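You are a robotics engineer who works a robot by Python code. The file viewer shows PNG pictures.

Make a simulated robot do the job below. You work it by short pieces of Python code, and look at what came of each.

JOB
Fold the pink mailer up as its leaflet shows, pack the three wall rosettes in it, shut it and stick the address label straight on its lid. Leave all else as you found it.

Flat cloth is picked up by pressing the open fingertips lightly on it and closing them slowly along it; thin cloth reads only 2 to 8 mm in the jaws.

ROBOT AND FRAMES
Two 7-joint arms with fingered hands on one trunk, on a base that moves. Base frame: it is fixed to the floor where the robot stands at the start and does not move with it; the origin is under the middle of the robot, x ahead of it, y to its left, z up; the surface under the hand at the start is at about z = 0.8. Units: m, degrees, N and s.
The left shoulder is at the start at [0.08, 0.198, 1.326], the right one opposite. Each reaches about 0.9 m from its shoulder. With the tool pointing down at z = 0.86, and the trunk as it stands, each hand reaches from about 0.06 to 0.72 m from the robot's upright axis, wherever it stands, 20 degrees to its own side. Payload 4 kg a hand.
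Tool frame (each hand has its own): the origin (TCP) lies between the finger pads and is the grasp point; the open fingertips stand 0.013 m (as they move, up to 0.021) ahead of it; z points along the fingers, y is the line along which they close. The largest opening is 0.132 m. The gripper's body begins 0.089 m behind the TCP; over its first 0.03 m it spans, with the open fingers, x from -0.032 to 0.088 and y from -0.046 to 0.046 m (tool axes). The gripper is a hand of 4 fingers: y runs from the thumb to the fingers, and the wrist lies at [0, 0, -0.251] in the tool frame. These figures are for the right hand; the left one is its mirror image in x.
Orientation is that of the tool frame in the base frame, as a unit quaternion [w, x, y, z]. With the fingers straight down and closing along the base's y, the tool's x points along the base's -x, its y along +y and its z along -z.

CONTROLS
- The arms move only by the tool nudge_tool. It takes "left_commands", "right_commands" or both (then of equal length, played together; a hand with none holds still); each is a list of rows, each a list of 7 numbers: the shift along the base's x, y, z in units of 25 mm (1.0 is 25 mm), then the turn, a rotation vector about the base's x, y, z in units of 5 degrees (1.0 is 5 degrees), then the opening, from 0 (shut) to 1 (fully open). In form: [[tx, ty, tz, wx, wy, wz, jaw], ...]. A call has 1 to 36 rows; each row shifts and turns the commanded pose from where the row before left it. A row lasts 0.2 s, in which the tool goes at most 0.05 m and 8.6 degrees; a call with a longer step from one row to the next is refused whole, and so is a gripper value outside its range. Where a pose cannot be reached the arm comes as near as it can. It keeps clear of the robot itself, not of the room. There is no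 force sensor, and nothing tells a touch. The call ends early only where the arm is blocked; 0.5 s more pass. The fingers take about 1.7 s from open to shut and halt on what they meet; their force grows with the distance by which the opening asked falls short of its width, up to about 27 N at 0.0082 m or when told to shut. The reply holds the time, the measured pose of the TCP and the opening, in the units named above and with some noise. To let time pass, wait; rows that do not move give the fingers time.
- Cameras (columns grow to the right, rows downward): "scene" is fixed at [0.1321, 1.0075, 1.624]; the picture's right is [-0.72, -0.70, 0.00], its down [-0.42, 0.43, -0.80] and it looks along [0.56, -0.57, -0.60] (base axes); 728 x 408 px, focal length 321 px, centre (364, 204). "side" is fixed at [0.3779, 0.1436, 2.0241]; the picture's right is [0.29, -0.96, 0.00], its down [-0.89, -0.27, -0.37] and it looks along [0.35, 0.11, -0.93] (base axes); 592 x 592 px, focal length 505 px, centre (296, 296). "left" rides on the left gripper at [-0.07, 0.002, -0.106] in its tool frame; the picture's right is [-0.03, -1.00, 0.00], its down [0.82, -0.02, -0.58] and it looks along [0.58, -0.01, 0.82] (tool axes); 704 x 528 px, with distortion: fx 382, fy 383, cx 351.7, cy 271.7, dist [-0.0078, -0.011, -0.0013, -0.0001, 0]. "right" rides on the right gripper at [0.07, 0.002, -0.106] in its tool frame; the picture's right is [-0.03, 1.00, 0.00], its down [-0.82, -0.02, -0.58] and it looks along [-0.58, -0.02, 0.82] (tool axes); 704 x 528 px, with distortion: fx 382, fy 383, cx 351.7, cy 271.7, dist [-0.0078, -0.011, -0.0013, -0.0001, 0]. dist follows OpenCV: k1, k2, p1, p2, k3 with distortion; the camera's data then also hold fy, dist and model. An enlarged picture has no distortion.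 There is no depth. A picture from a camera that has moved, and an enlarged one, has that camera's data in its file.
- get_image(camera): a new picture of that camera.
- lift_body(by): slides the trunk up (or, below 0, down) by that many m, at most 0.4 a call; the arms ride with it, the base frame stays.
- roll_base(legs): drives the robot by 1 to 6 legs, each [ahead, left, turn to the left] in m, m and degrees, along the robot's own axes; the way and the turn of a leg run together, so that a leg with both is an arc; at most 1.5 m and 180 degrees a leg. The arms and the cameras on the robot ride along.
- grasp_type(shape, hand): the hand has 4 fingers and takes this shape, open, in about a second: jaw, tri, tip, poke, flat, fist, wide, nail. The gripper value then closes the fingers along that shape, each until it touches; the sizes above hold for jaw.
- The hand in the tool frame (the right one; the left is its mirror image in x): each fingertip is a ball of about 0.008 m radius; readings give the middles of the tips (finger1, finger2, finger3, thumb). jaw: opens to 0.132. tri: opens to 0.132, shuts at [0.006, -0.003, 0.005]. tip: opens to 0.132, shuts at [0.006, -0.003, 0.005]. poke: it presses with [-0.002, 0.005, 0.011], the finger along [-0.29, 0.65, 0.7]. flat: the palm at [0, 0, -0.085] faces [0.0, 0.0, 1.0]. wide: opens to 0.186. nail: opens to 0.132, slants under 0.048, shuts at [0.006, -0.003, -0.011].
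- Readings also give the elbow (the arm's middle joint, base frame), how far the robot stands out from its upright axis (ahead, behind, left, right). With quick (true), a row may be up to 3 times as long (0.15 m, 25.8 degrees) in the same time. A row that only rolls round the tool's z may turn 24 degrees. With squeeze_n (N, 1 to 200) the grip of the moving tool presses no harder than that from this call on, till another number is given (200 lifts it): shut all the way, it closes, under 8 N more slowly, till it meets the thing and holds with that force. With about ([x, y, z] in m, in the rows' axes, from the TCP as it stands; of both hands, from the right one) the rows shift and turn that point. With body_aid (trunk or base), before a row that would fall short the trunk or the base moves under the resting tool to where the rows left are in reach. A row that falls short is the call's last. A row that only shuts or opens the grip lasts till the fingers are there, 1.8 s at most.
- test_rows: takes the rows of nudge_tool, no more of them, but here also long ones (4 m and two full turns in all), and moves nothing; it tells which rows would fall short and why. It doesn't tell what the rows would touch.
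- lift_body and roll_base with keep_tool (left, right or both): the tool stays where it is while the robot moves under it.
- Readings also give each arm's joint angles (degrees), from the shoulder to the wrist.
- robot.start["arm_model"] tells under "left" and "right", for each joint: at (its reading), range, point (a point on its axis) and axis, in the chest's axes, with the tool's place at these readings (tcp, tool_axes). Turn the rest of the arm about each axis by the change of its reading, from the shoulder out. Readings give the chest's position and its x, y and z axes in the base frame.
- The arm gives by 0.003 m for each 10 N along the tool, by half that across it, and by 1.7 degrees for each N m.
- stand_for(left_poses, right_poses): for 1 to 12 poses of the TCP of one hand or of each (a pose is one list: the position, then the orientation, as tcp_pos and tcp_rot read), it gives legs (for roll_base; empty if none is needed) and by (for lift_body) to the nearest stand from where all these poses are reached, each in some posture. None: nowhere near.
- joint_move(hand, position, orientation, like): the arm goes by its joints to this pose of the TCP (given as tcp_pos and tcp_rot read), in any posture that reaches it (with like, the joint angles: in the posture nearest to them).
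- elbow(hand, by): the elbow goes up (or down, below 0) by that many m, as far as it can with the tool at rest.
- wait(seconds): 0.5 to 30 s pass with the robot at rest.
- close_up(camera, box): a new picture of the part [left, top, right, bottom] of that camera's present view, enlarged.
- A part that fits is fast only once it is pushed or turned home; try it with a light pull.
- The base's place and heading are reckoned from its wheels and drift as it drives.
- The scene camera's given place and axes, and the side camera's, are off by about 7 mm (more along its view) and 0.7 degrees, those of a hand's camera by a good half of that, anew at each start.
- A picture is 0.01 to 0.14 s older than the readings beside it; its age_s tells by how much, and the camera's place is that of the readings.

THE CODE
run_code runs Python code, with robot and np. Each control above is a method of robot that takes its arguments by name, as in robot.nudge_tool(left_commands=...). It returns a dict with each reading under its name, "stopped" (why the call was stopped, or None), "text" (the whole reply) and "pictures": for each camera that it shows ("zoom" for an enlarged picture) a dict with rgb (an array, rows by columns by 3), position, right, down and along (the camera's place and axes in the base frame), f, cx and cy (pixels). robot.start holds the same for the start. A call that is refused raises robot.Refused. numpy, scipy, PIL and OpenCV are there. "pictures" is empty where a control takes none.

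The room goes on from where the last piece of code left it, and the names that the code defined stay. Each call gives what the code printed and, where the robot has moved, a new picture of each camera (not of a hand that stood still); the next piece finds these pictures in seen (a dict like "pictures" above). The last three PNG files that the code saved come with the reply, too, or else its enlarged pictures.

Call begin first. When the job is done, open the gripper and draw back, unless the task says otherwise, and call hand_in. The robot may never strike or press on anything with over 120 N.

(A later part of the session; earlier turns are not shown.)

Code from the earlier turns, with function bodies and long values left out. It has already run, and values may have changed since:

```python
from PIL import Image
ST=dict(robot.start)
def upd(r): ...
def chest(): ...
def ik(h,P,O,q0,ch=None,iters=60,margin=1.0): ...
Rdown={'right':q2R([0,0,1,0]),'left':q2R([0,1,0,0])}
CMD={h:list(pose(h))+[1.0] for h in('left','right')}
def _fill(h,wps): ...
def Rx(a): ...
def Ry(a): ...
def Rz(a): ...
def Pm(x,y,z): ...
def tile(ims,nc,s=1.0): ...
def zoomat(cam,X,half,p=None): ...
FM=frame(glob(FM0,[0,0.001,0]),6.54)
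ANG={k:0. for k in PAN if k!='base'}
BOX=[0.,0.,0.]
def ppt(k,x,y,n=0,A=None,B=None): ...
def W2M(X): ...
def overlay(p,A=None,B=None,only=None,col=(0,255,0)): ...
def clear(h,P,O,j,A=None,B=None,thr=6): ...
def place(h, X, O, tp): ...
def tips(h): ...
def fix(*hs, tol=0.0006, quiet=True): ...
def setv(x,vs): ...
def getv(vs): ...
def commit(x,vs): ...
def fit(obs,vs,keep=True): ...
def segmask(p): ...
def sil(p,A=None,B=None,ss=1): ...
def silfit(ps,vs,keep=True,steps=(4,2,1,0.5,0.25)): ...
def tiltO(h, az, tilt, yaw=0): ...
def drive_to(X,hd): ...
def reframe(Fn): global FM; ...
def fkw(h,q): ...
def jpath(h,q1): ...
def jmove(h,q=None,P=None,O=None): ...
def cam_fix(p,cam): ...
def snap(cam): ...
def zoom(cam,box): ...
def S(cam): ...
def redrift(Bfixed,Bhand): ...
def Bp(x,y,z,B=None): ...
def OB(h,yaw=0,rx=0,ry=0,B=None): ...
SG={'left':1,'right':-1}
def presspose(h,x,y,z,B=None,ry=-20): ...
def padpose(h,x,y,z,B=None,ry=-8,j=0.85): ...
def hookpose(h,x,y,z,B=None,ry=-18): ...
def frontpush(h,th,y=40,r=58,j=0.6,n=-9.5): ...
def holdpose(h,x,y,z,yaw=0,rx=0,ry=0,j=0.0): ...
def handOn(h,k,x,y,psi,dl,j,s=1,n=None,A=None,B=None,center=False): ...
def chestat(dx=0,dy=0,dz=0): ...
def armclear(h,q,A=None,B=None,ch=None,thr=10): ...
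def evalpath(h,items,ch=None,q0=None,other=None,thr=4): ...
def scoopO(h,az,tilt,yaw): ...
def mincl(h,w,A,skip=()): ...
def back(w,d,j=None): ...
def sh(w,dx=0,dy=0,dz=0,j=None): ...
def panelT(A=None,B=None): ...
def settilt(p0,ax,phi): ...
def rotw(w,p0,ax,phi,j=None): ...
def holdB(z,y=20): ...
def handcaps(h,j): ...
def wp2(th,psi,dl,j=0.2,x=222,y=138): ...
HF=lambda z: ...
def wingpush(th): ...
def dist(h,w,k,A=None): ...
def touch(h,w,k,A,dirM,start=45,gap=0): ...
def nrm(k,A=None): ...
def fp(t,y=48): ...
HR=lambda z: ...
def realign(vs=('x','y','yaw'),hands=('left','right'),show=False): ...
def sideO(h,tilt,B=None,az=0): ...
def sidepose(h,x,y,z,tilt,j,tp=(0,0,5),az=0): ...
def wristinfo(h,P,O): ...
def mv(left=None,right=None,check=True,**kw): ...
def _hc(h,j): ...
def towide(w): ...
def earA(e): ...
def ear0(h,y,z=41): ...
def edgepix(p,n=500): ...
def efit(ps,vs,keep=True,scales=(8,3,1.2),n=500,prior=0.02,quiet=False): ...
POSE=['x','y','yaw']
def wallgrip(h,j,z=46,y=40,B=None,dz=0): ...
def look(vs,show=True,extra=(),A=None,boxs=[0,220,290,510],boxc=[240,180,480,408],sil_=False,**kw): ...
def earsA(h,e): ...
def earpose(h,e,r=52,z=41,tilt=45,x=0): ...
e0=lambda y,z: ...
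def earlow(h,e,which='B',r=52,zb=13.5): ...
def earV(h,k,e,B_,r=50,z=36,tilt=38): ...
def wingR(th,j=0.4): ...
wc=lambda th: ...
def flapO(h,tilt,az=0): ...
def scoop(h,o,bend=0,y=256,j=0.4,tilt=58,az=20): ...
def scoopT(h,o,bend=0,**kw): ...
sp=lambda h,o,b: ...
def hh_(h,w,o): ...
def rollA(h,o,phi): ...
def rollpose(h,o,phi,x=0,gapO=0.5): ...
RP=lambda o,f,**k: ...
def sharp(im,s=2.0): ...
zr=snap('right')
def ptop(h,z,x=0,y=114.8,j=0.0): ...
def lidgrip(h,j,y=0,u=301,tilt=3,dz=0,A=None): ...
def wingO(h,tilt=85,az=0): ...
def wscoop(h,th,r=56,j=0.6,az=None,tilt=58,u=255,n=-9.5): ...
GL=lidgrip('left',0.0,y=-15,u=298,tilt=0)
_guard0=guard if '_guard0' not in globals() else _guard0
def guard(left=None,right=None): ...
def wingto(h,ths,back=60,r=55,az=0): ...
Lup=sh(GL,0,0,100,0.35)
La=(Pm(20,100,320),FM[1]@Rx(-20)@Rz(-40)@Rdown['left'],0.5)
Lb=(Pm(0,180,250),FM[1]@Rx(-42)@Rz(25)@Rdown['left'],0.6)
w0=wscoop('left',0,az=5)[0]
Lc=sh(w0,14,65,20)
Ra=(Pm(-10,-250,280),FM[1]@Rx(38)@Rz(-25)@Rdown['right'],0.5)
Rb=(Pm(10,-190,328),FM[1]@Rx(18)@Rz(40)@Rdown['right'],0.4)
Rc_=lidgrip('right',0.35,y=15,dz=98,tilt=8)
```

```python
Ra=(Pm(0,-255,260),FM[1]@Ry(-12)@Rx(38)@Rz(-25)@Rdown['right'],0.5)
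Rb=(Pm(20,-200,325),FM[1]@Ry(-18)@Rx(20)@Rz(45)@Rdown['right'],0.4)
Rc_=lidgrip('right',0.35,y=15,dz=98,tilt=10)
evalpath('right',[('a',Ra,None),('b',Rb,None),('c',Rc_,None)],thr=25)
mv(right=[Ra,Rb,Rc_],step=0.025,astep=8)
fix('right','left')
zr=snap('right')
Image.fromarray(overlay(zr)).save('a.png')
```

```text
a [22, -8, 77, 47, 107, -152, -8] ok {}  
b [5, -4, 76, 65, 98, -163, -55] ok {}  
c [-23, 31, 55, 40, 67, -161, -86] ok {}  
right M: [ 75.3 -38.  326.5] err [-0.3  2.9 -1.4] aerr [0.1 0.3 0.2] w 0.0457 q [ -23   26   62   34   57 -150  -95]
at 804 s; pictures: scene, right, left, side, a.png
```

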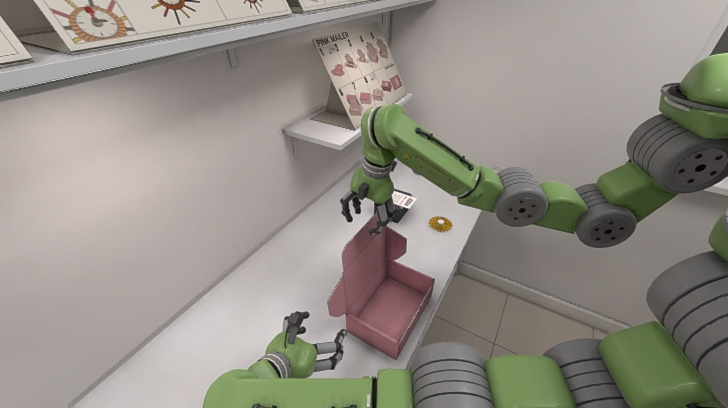

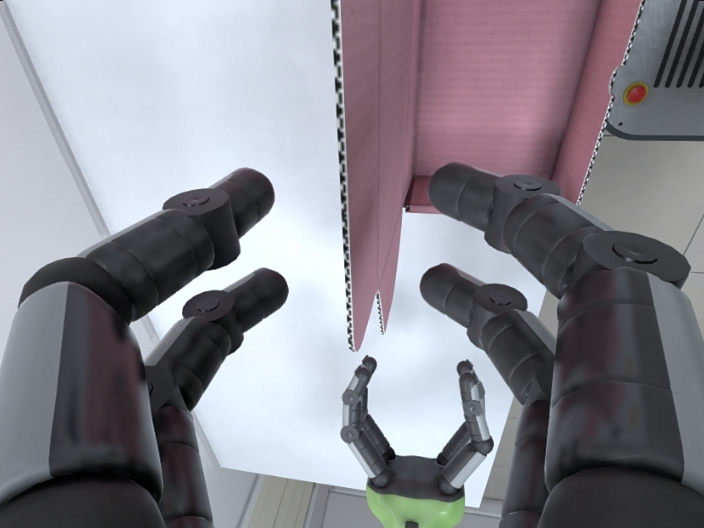

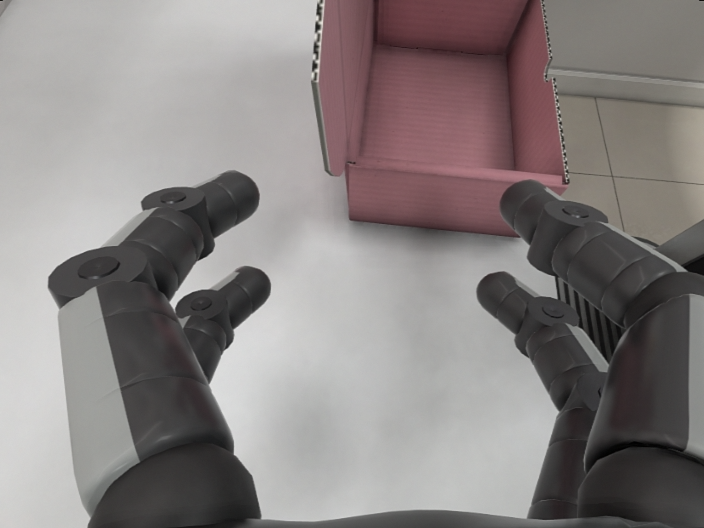

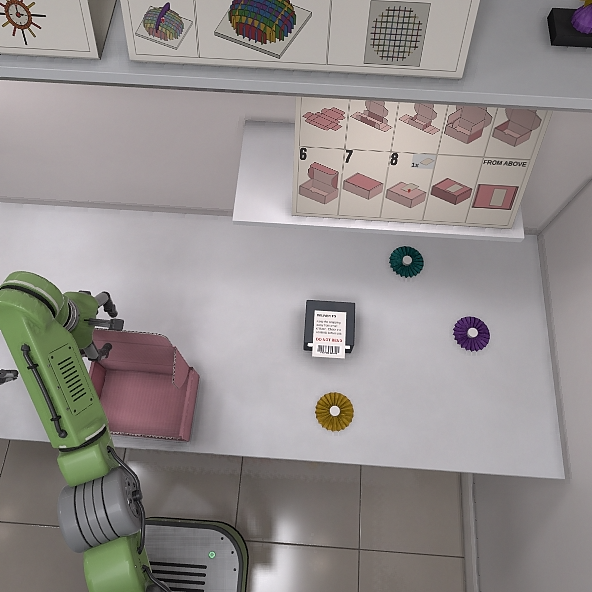

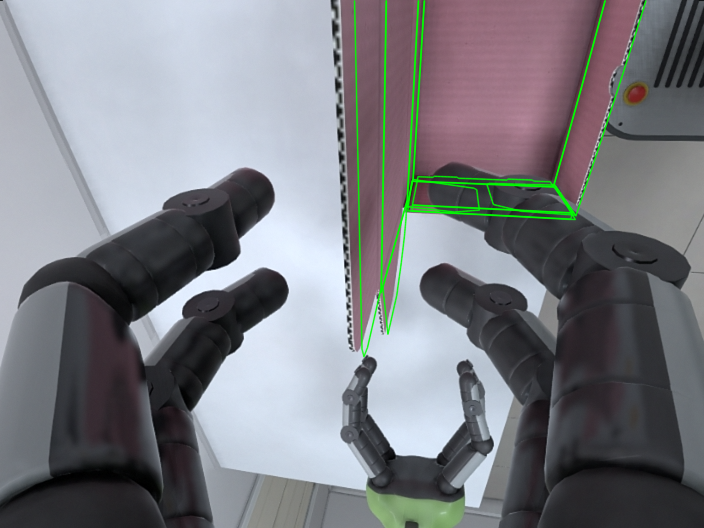

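```python
Re=lidgrip('right',0.35,y=15,u=298,tilt=0)
mv(right=[lidgrip('right',0.35,y=15,dz=40,tilt=3),Re],step=0.012)
fix('right')
GR=lidgrip('right',0.0,y=15,u=298,tilt=0)
mv(right=[GR],jstep=0.08)
mv(right=[sh(GR,0,0,-7)],step=0.002)
w0=wscoop('left',2,az=3)[0]
mv(left=[sh(w0,14,0,0)],step=0.012)
fix('left')
mv(left=[wscoop('left',t,az=2,r=55)[0] for t in (2,12,22,32,42,52,62,70)],step=0.006)
ANG['wL']=66
ps=look(list(POSE)+['lid','wL'],prior=0.3,show=False,boxc=[240,160,480,388],extra=['left'])
tile([overlay(p) for p in (ps[0],ps[2])],2).save('a.png')
```

```text
right M: [ 75.4 -44.3 227.1] err [-0.9 -3.3  0.1] aerr [-0.2  0.1 -0.2] w 0.0457 q [ -21   31   46   32   54 -140 -103]
right M: [ 75.5 -40.  228.5] err [-0.8  1.   1.5] aerr [-0.1  0.1  0.1] w 0.0108 q [ -22   32   45   32   53 -139 -103]
right M: [ 78.5 -40.1 225.7] err [2.2 0.9 5.7] aerr [ 0.1 -0.3  0.1] w 0.0111 q [ -21   32   44   32   53 -138 -104]
left M: [ 51.8 117.  165.6] err [ 0.6 -2.7 -0.4] aerr [ 0.  -0.   0.1] w 0.0775 q [  20   20   50   14  101 -128   30]
left M: [-21.9  96.7 168.5] err [-2.7  3.2 -0.8] aerr [0.  0.  0.3] w 0.0779 q [  21   -6   73   21  105 -134   36]
{'x': -12.2, 'y': -55.2, 'yaw': -0.3, 'lid': -2.4, 'wL': 66.8} median px 0.77
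at 819 s; pictures: scene, right, left, side, a.png
```

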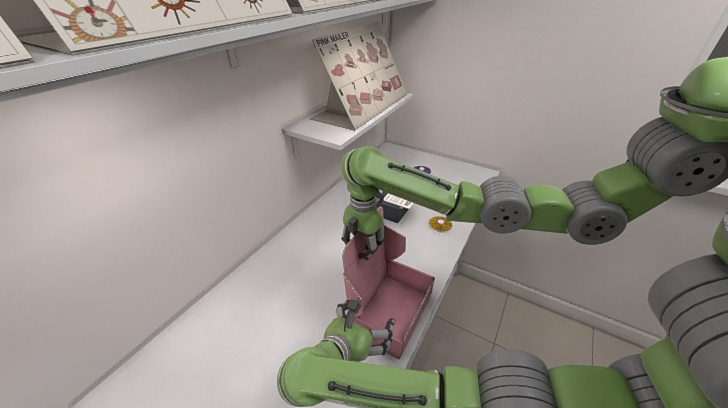

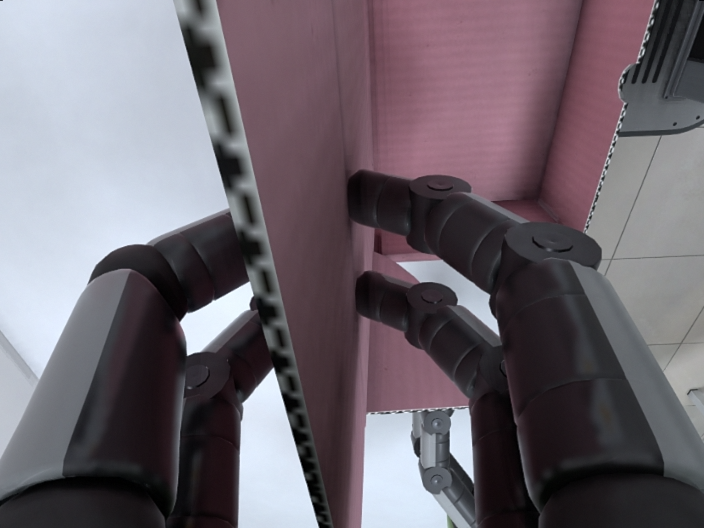

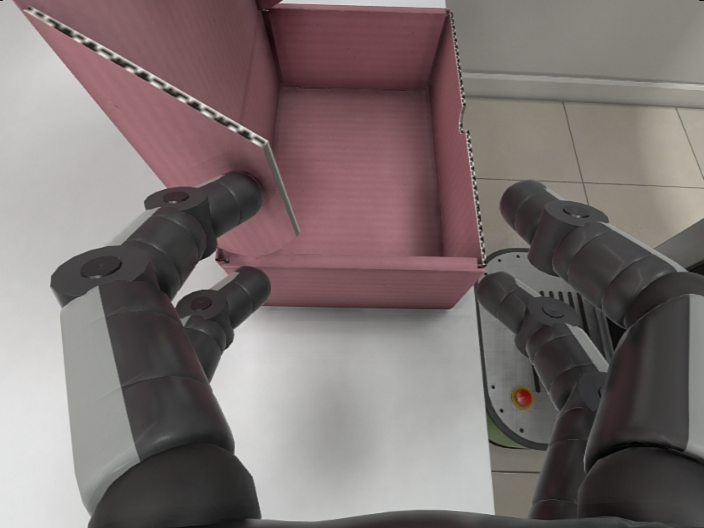

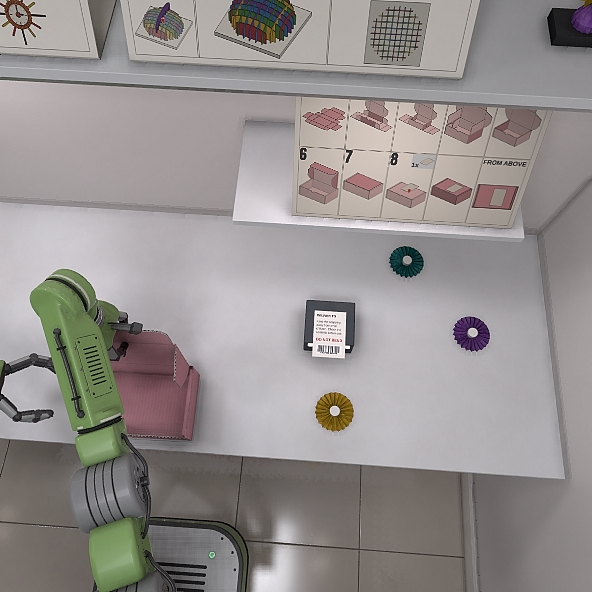

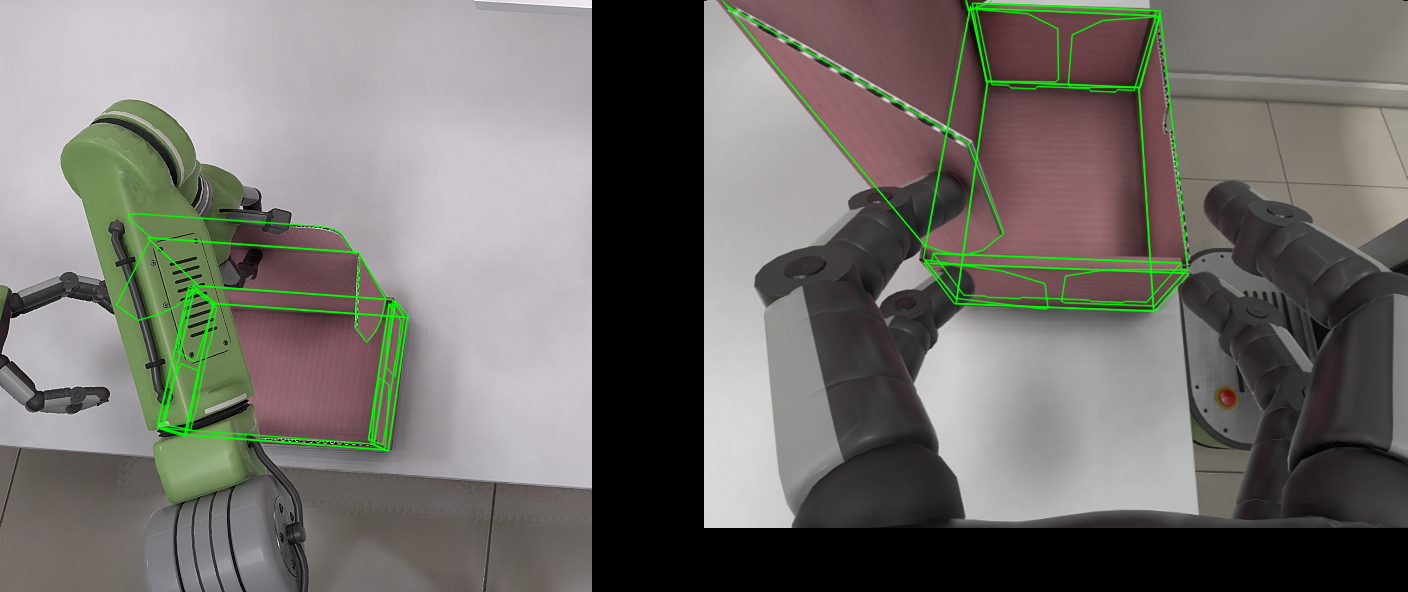

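```python
evalpath('left',[(th,*wscoop('left',th,az=0,r=55)) for th in [80,100,118,128]],other=tuple(CMD['right']),thr=8)
wingto('left',[80,90,100,110,119,127],back=64)
```

```text
80 [19, -6, 73, 21, 105, -133, 36] ok {'wL': ('tip-+', 0.0)}  (92.0, 'tip-+', 'tip-+')
100 [17, -9, 74, 23, 104, -131, 36] ok {'wL': ('tip-+', 0.0)}  (77.7, 'tip-+', 'tip-+')
118 [15, -10, 74, 24, 103, -128, 36] ok {'wL': ('tip-+', 0.0)}  (63.3, 'tip-+', 'tip-+')
128 [14, -9, 73, 24, 102, -127, 36] ok {'wL': ('tip-+', 0.0)}  (55.0, 'tip-+', 'tip-+')
left M: [-23.6  42.7 171. ] err [-2.5  2.6  0.8] aerr [ 0.1 -0.4  0.1] w 0.0786 q [  14  -11   75   24  101 -126   35]
{'wL': 127.5} median px 1.19
left M: [-17.6 100.7 167.6] err [-1.2  2.4 -2.2] aerr [ 0.1 -0.3 -0.1] w 0.0787 q [  21   -3   71   16  104 -133   32]
{'x': -12.2, 'y': -56.7, 'yaw': -0.5, 'wL': 82.4} median px 0.81
peak 127.54134594265986 rest 82.40912661001083
at 824 s; pictures: scene, left, side, a.png
```

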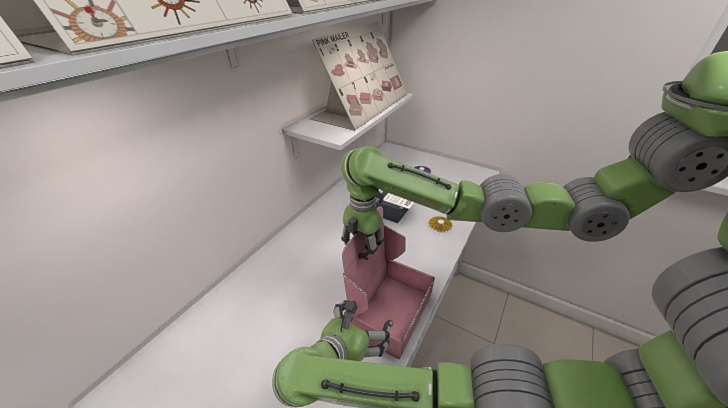

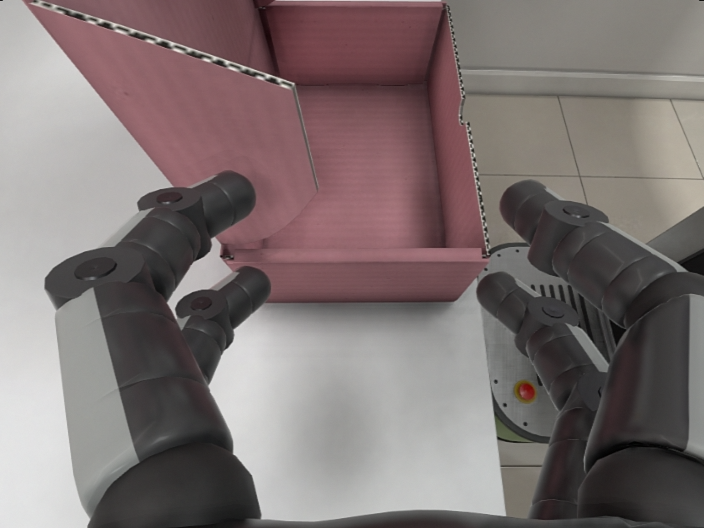

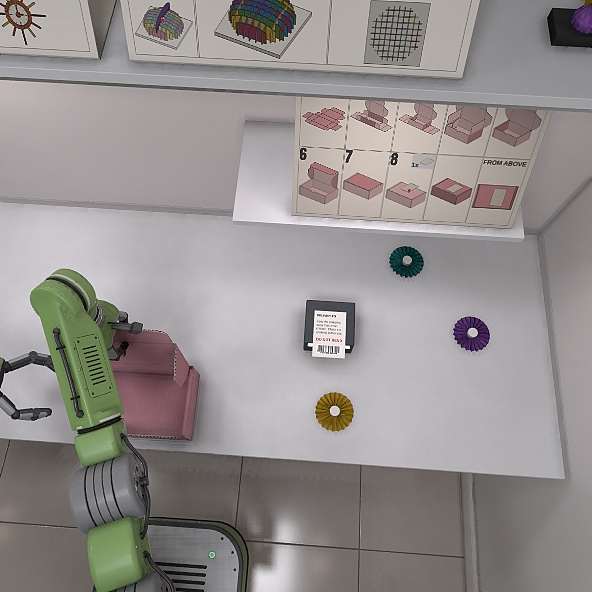

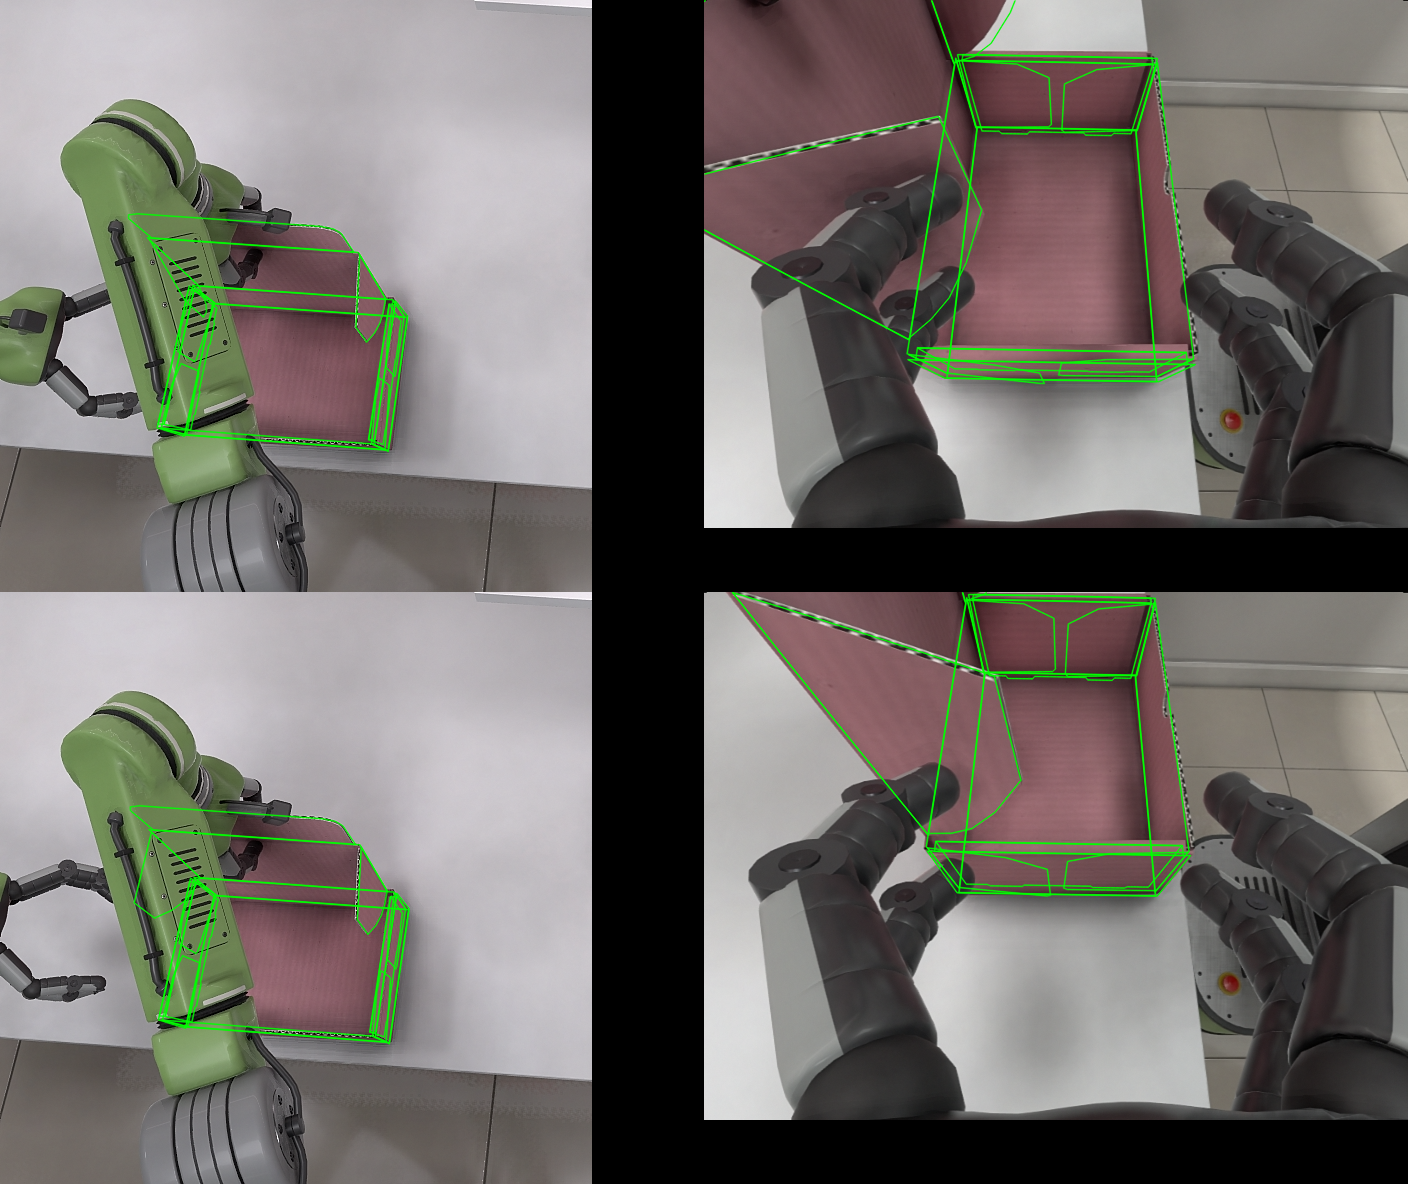

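```python
wingto('left',[80,90,100,110,120,127,132],back=66)
```

```text
left M: [-21.2  36.9 169.3] err [-2.5  2.6 -0.7] aerr [ 0.1 -0.2  0.1] w 0.0786 q [  13  -10   75   22  100 -124   33]
{'wL': 127.6} median px 1.02
left M: [-18.9  98.4 171.3] err [-1.6  3.2  1.4] aerr [-0.1 -0.4 -0.1] w 0.079 q [  21   -4   73   16  104 -133   33]
{'x': -12.5, 'y': -56.4, 'yaw': -0.1, 'wL': 88.8} median px 0.75
peak 127.62058276672863 rest 88.84461341996919
at 829 s; pictures: scene, side, a.png
```

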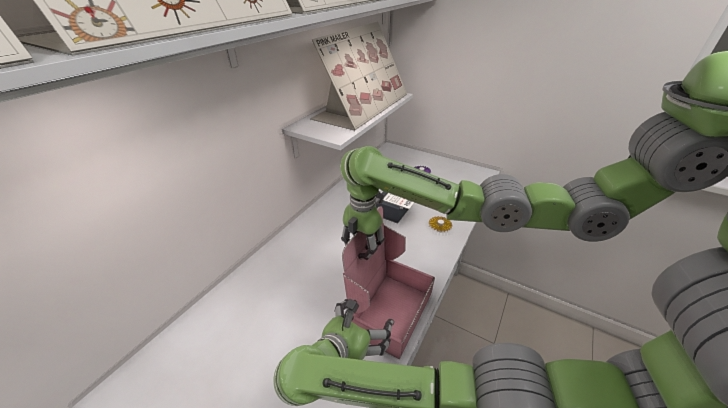

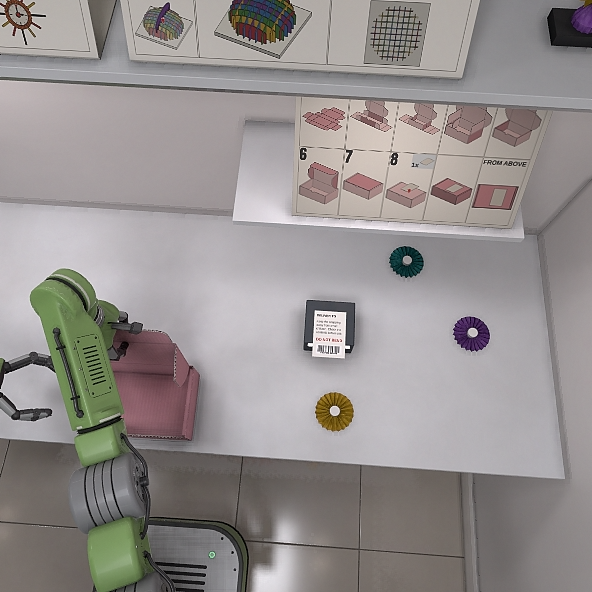

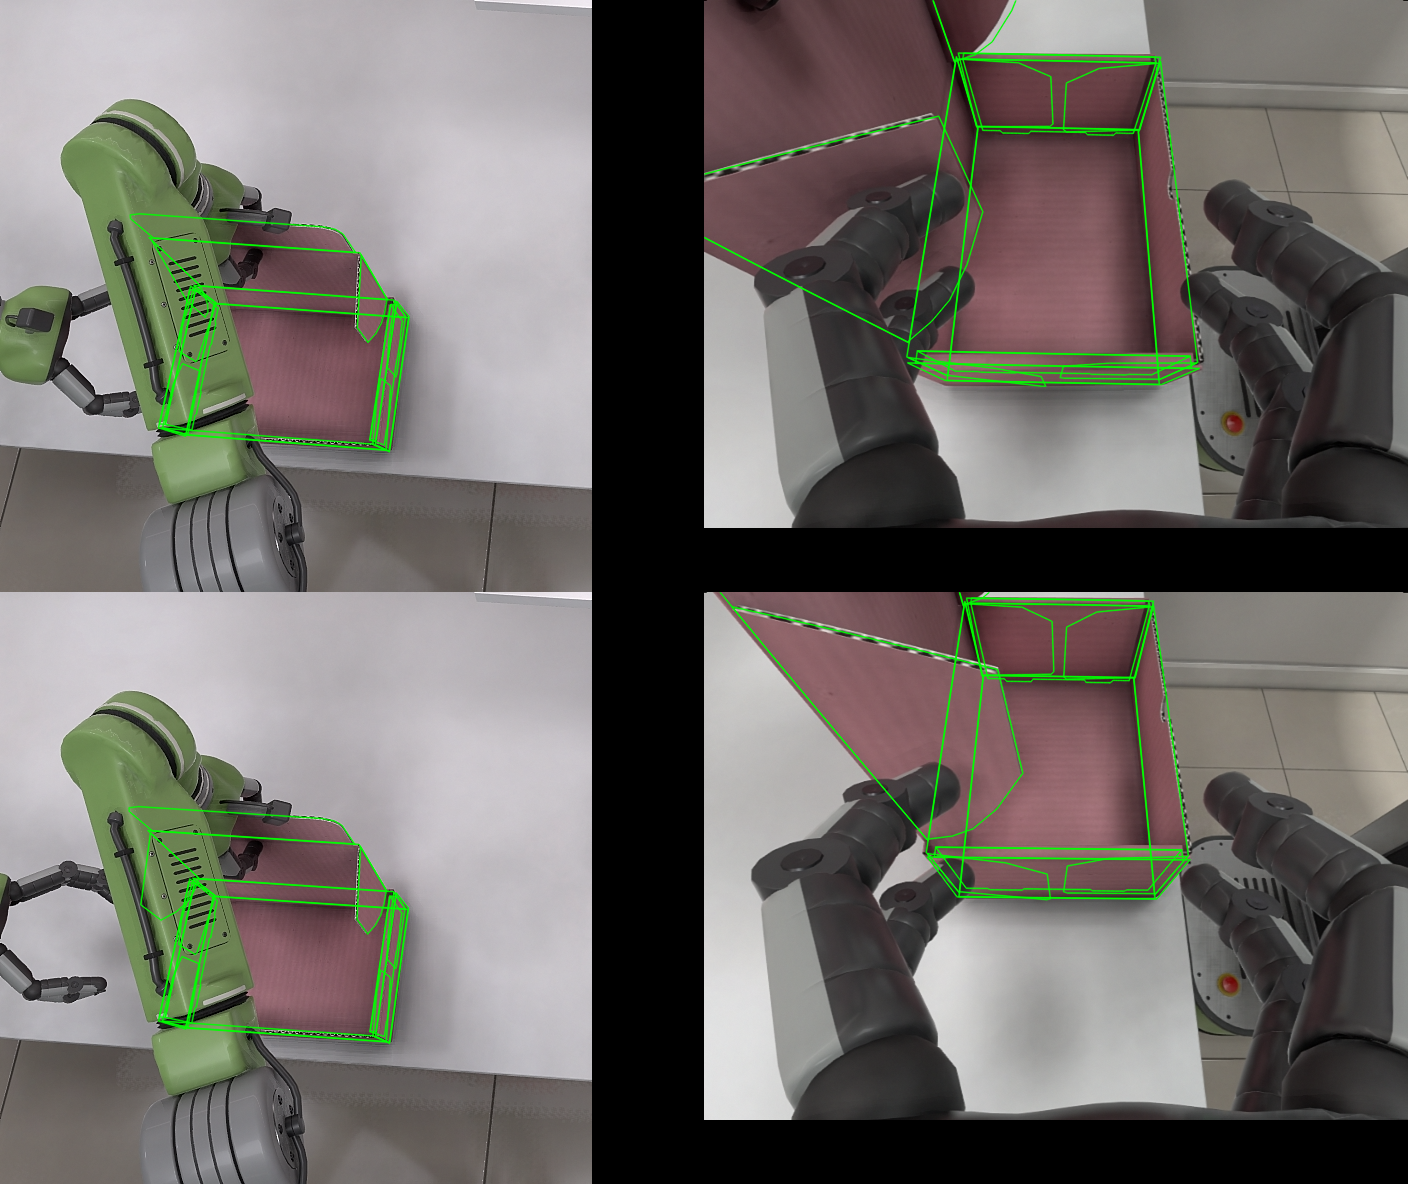

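```python
Lp=(Pm(-12,190,110),wingO('left',60),0.9)
evalpath('left',[('p',Lp,None)],thr=30)
mv(left=[sh(tuple(CMD['left']),0,70,0),Lp],step=0.02)
r=upd(robot.grasp_type(shape='wide',hand='left')); CMD['left'][2]=1.0
print(r['left_grip_width'],r['left_fingertips'])
a=zoomat('side',CMD['left'][0],70); b=zoomat('right',CMD['left'][0],110)
tile([a['rgb'],b['rgb']],2).save('a.png')
```

```text
p [31, 23, 40, 9, 100, -134, 18] ok {}  
left M: [-11.8 192.8 108.4] err [ 0.2  2.8 -1.6] aerr [-0.1 -0.1 -0.2] w 0.1126 q [  31   21   41   11  102 -136   20]
0.1858 [[-0.0181, 0.1015, -0.0123], [0.0176, 0.1028, -0.0122], [0.0174, -0.1022, -0.0118], [-0.0193, -0.1016, -0.0145]]
at 832 s; pictures: scene, left, side, a.png
```

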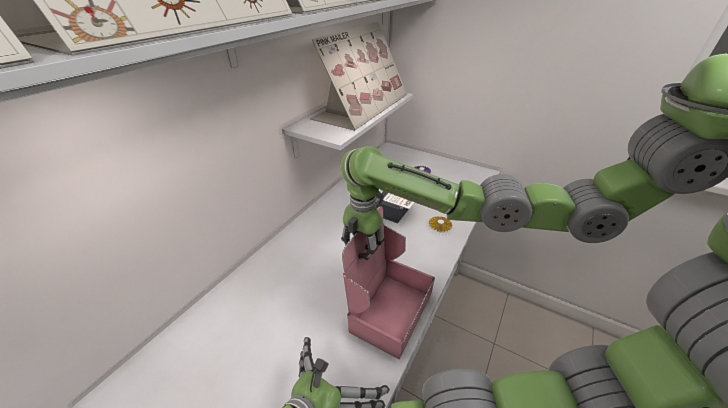

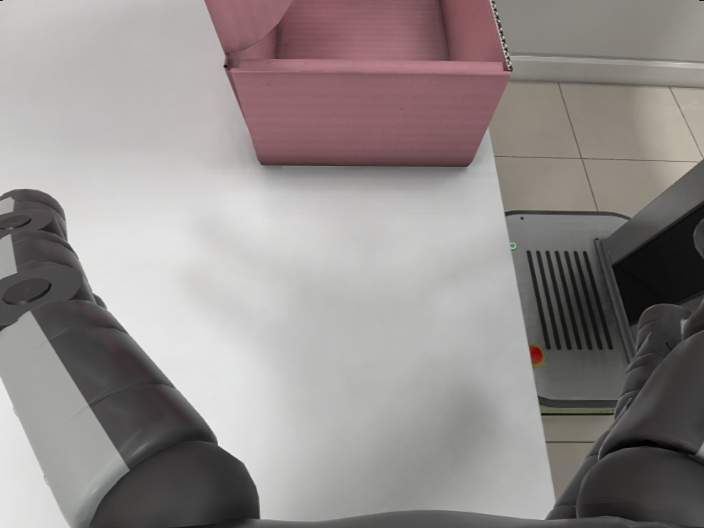

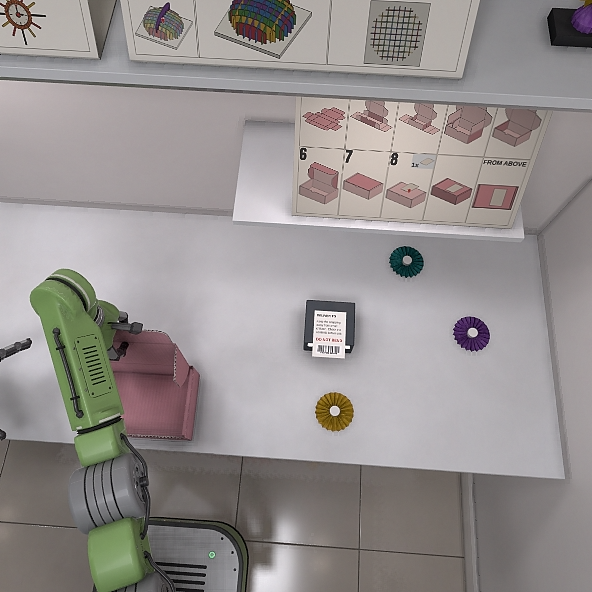

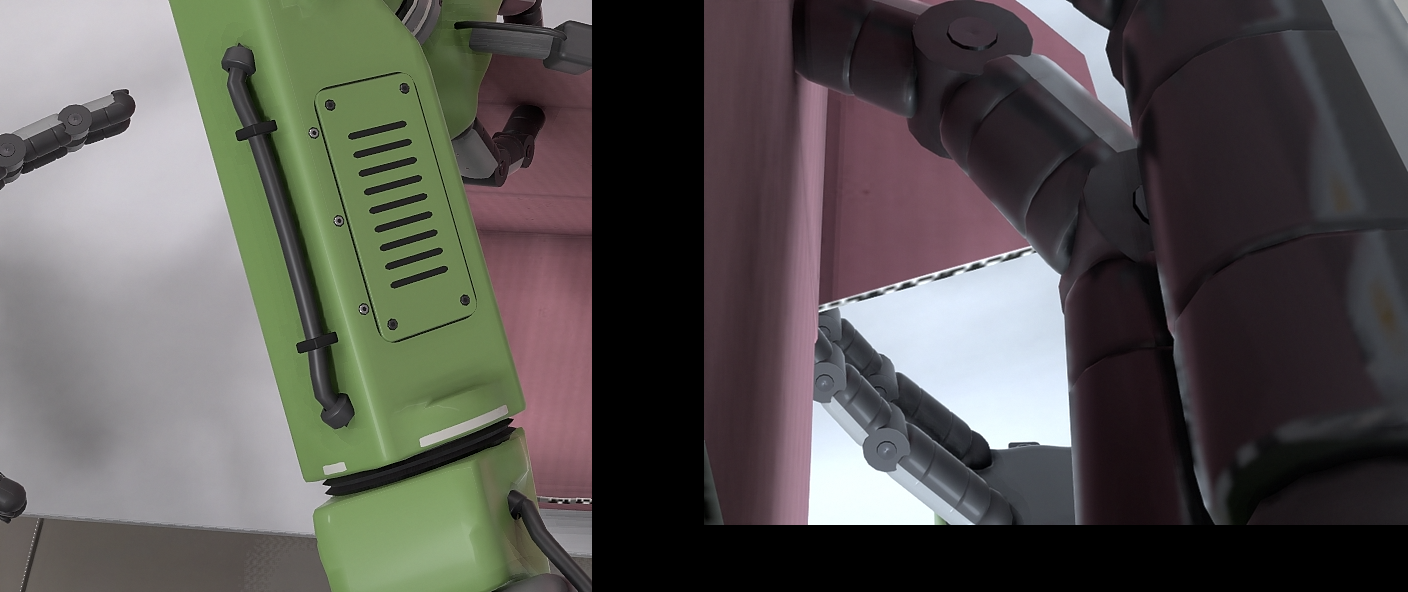

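```python
mv(left=[sh(Lp,0,-40,0,0.85)],jstep=0.1)
upd(robot.wait(seconds=0.5))
print(ST['left_grip_width'],ST['left_fingertips'])
a=zoomat('side',CMD['left'][0],70); b=zoomat('scene',CMD['left'][0],60)
tile([a['rgb'],b['rgb']],2).save('a.png')
```

```text
left M: [-13.  154.9 109.5] err [-1.   4.9 -0.5] aerr [ 0.1 -0.1 -0.2] w 0.1614 q [  27   14   46   16  102 -134   23]
0.1543 [[-0.0182, 0.0828, -0.0005], [0.0181, 0.0832, -0.0002], [0.0181, -0.0828, -0.0002], [-0.0188, -0.085, -0.0007]]
at 833 s; pictures: scene, left, side, a.png
```

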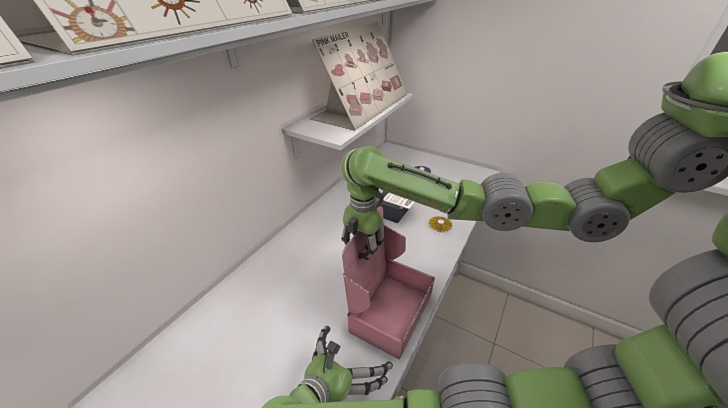

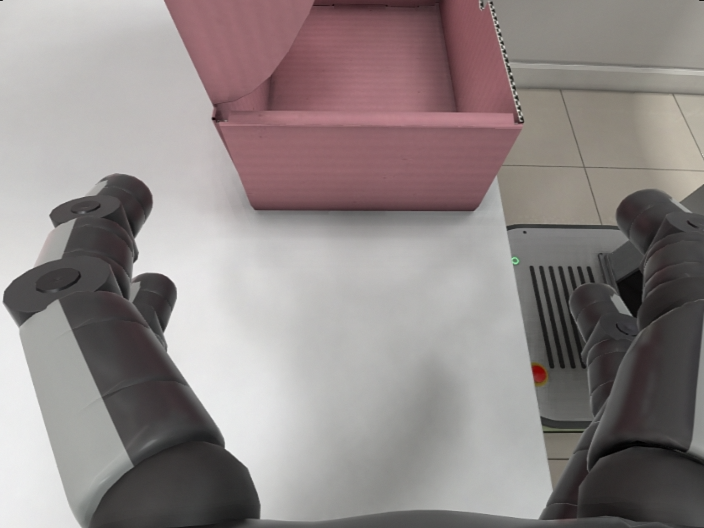

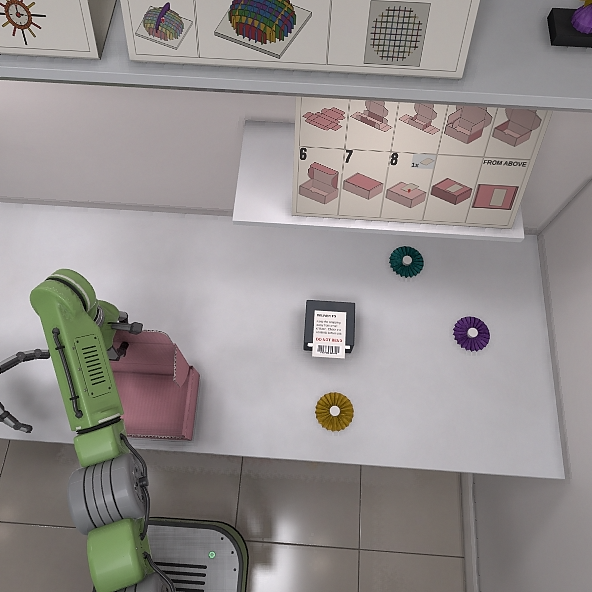

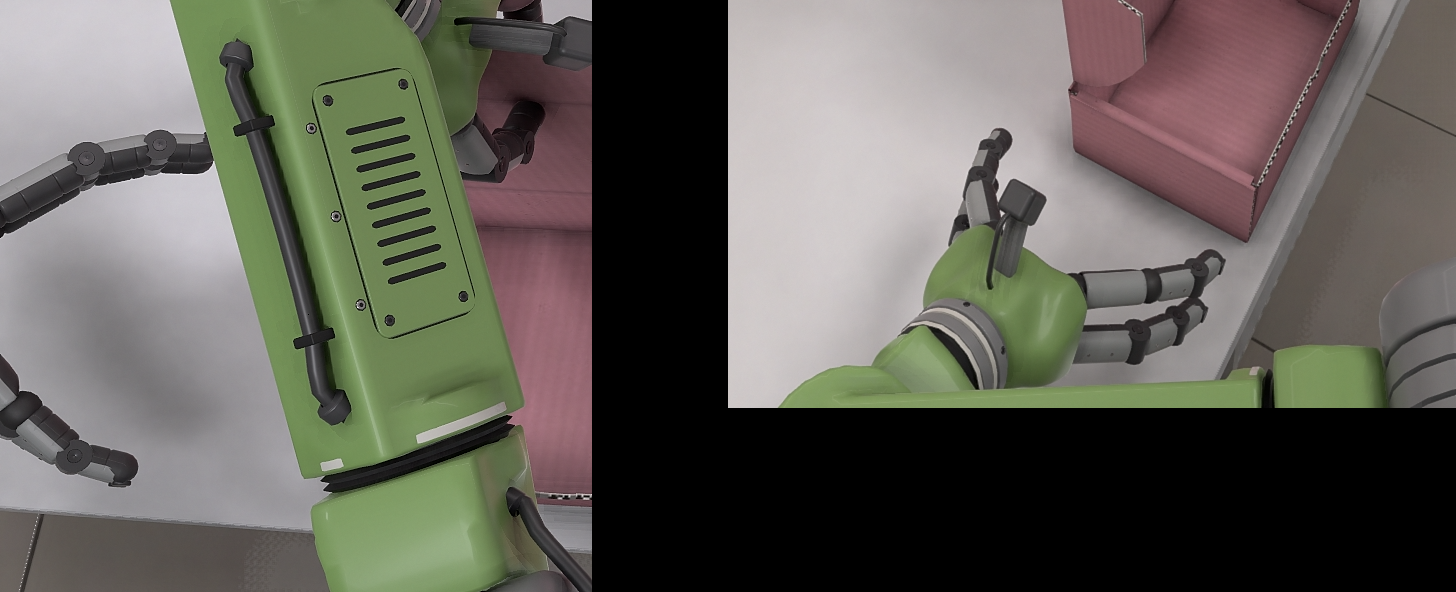

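```python
mv(left=[sh(Lp,0,0,0,0.85)],jstep=0.1)
r=upd(robot.grasp_type(shape='jaw',hand='left')); CMD['left'][2]=1.0
def striphold(h,dz=0,x=-10,y=118.3,tilt=50,j=0.0,dy=0):
    O=flapO(h,tilt); return (place(h,Bp(x,(y+dy)*SG[h],88.1+dz),O,(0,8+66*j,5)),O,j)
print(clear('left',*striphold('left'),thr=6))
def tuckgrip(h,al,th,j=0.0,b=55,y=0,mis=0):
    A={'lid':al+90-ANG['B'],'tuck':th}; X=ppt('tuck',303.5+b,y,0,A)
    O=OB(h,-90*SG[h],0,-(al+th-mis)); return (place(h,X,O,(0,0,2)),O,j),A
print(W2M(chest()[0]))
path=[(-4,2,-3),(-8,15,0),(-12,30,3),(-16,45,6),(-19,60,9),(-21,75,12),(-22,90,15),(-22,103,18)]
c,Rc=chest()
for dz in (0,-0.06):
    ch=(c+[0,0,dz],Rc)
    evalpath('right',[((a,t),*tuckgrip('right',a,t,mis=m,y=10)) for a,t,m in path],ch=ch,other=striphold('left'),thr=6)
    evalpath('left',[('hold',striphold('left'),None)],ch=ch,q0=[10,0,70,20,90,-130,-50])
print([np.round(wristinfo('right',*tuckgrip('right',a,t,mis=m,y=10)[0][:2]),2) for a,t,m in path])
```

```text
left M: [-14.1 194.2 109.9] err [-2.1  4.2 -0.1] aerr [-0.1 -0.1 -0.2] w 0.1568 q [  31   20   42   14  104 -139   23]
{'eFL': ('tip--', 4.5), 'eBL': ('tip+-', 5.0), 'oL': ('tip++', -0.2), 'sL': ('tip++', -0.2), 'iL': ('tip++', 2.0)}
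[-526.3457  -51.6317  552.9   ]
(-4, 2) [-21, 36, 53, 24, 58, -146, -100] ok {'tuck': ('tip-+', -1.7)}  (174.0, 'prox++', 'tip-+')
(-8, 15) [-22, 29, 56, 32, 54, -143, -102] ok {'tuck': ('tip-+', -1.5)}  (173.2, 'prox++', 'tip-+')
(-12, 30) [-23, 20, 57, 45, 46, -138, -107] ok {'tuck': ('tip--', -1.7)}  (169.8, 'prox++', 'tip-+')
(-16, 45) [-25, 12, 56, 56, 37, -130, -112] ok {'tuck': ('tip+-', -1.9)}  (165.0, 'prox++', 'tip-+')
(-19, 60) [-27, 5, 53, 68, 26, -119, -117] ok {'tuck': ('tip+-', -2.1)}  (156.2, 'prox++', 'mid-+')
(-21, 75) [-30, -3, 49, 79, 14, -105, -122] ok {'tuck': ('tip+-', -2.3)}  (141.9, 'prox++', 'prox-+')
(-22, 90) [-32, -9, 43, 87, -1, -88, -125] ok {'tuck': ('tip+-', -2.5)}  (124.9, 'prox++', 'prox-+')
(-22, 103) [-35, -13, 36, 90, -16, -72, -123] ok {'tuck': ('tip+-', -2.8)}  (111.3, 'prox++', 'prox-+')
hold [15, -4, 60, 26, 89, -120, -65] ok {'oL': ('tip++', -0.2), 'sL': ('tip++', -0.2), 'iL': ('tip++', 2.0)}  
(-4, 2) [-21, 42, 58, 16, 65, -154, -93] ok {'tuck': ('tip-+', -1.7)}  (174.0, 'prox++', 'tip-+')
(-8, 15) [-22, 34, 61, 25, 61, -152, -95] ok {'tuck': ('tip-+', -1.5)}  (173.2, 'prox++', 'tip-+')
(-12, 30) [-23, 25, 63, 39, 53, -148, -100] ok {'tuck': ('tip--', -1.7)}  (169.8, 'prox++', 'tip-+')
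(-16, 45) [-25, 17, 60, 53, 44, -141, -105] ok {'tuck': ('tip+-', -1.9)}  (165.0, 'prox++', 'tip-+')
(-19, 60) [-27, 10, 56, 67, 33, -131, -112] ok {'tuck': ('tip+-', -2.1)}  (156.2, 'prox++', 'mid-+')
(-21, 75) [-30, 2, 51, 80, 20, -117, -119] ok {'tuck': ('tip+-', -2.3)}  (141.9, 'prox++', 'prox-+')
(-22, 90) [-32, -5, 45, 90, 5, -100, -125] ok {'tuck': ('tip+-', -2.5)}  (124.9, 'prox++', 'prox-+')
(-22, 103) [-35, -10, 38, 96, -9, -83, -126] ok {'tuck': ('tip+-', -2.8)}  (111.3, 'prox++', 'prox-+')
hold [15, -9, 73, 25, 94, -127, -56] ok {'oL': ('tip++', -0.2), 'sL': ('tip++', -0.2), 'iL': ('tip++', 2.0)}  
[array([  0.56, -20.76]), array([  0.54, -21.71]), array([  0.51, -23.19]), array([  0.48, -24.77]), array([  0.45, -26.82]), array([  0.42, -29.3 ]), array([  0.41, -32.08]), array([  0.41, -34.39])]
at 835 s; pictures: scene, left, side
```

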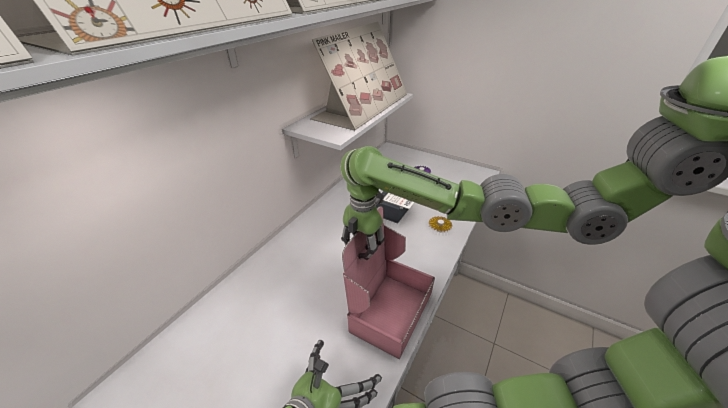

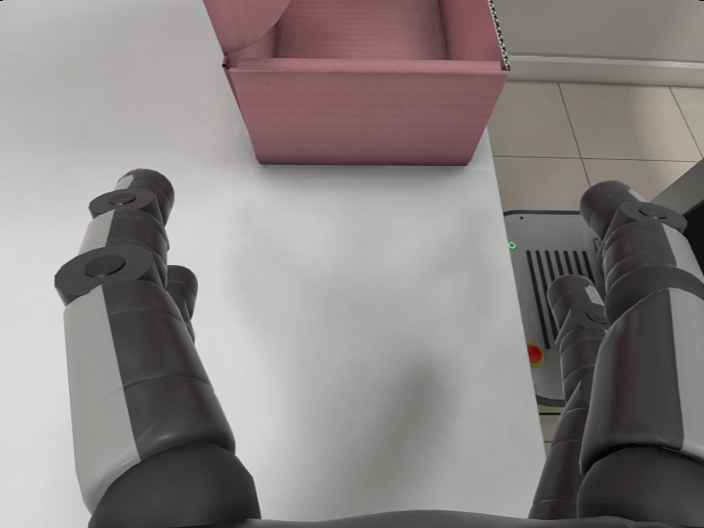

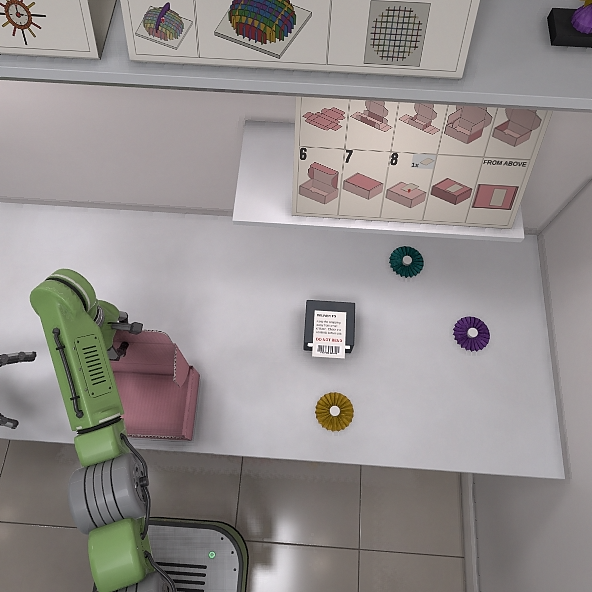

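```python
La=(Pm(-20,170,125),FM[1]@Rx(-55)@Rz(45)@Rdown['left'],0.5)
mv(left=[La,striphold('left',dz=25,dy=45)],step=0.02,astep=8,jstep=0.15)
mv(left=[striphold('left',dz=10,dy=6)],step=0.012)
fix('left')
ps=look(list(POSE),prior=0.3,show=False,boxc=[240,160,480,388],extra=['left'])
tile([overlay(p) for p in (ps[2],)],1).save('a.png')
print(tips('left')-[BOX[0],BOX[1],0])
```

```text
left M: [-22.9 117.4 110.5] err [-0.7  1.5  0.3] aerr [-0.  -0.2 -0.1] w 0.0011 q [  21    2   40   51  102 -139  -48]
left M: [-24.   79.7  94.3] err [-1.6  2.9 -0.9] aerr [ 0.1 -0.2 -0.1] w 0.0 q [  16    1   38   53   96 -130  -52]
{'x': -12.8, 'y': -56.9, 'yaw': 0.8} median px 0.87
[[-27.6977 125.0714  96.2531]
 [  7.6103 126.9009  95.8157]
 [  8.2534 132.4911  89.8077]
 [-28.7538 132.2362  91.1688]]
at 841 s; pictures: scene, left, side, a.png
```

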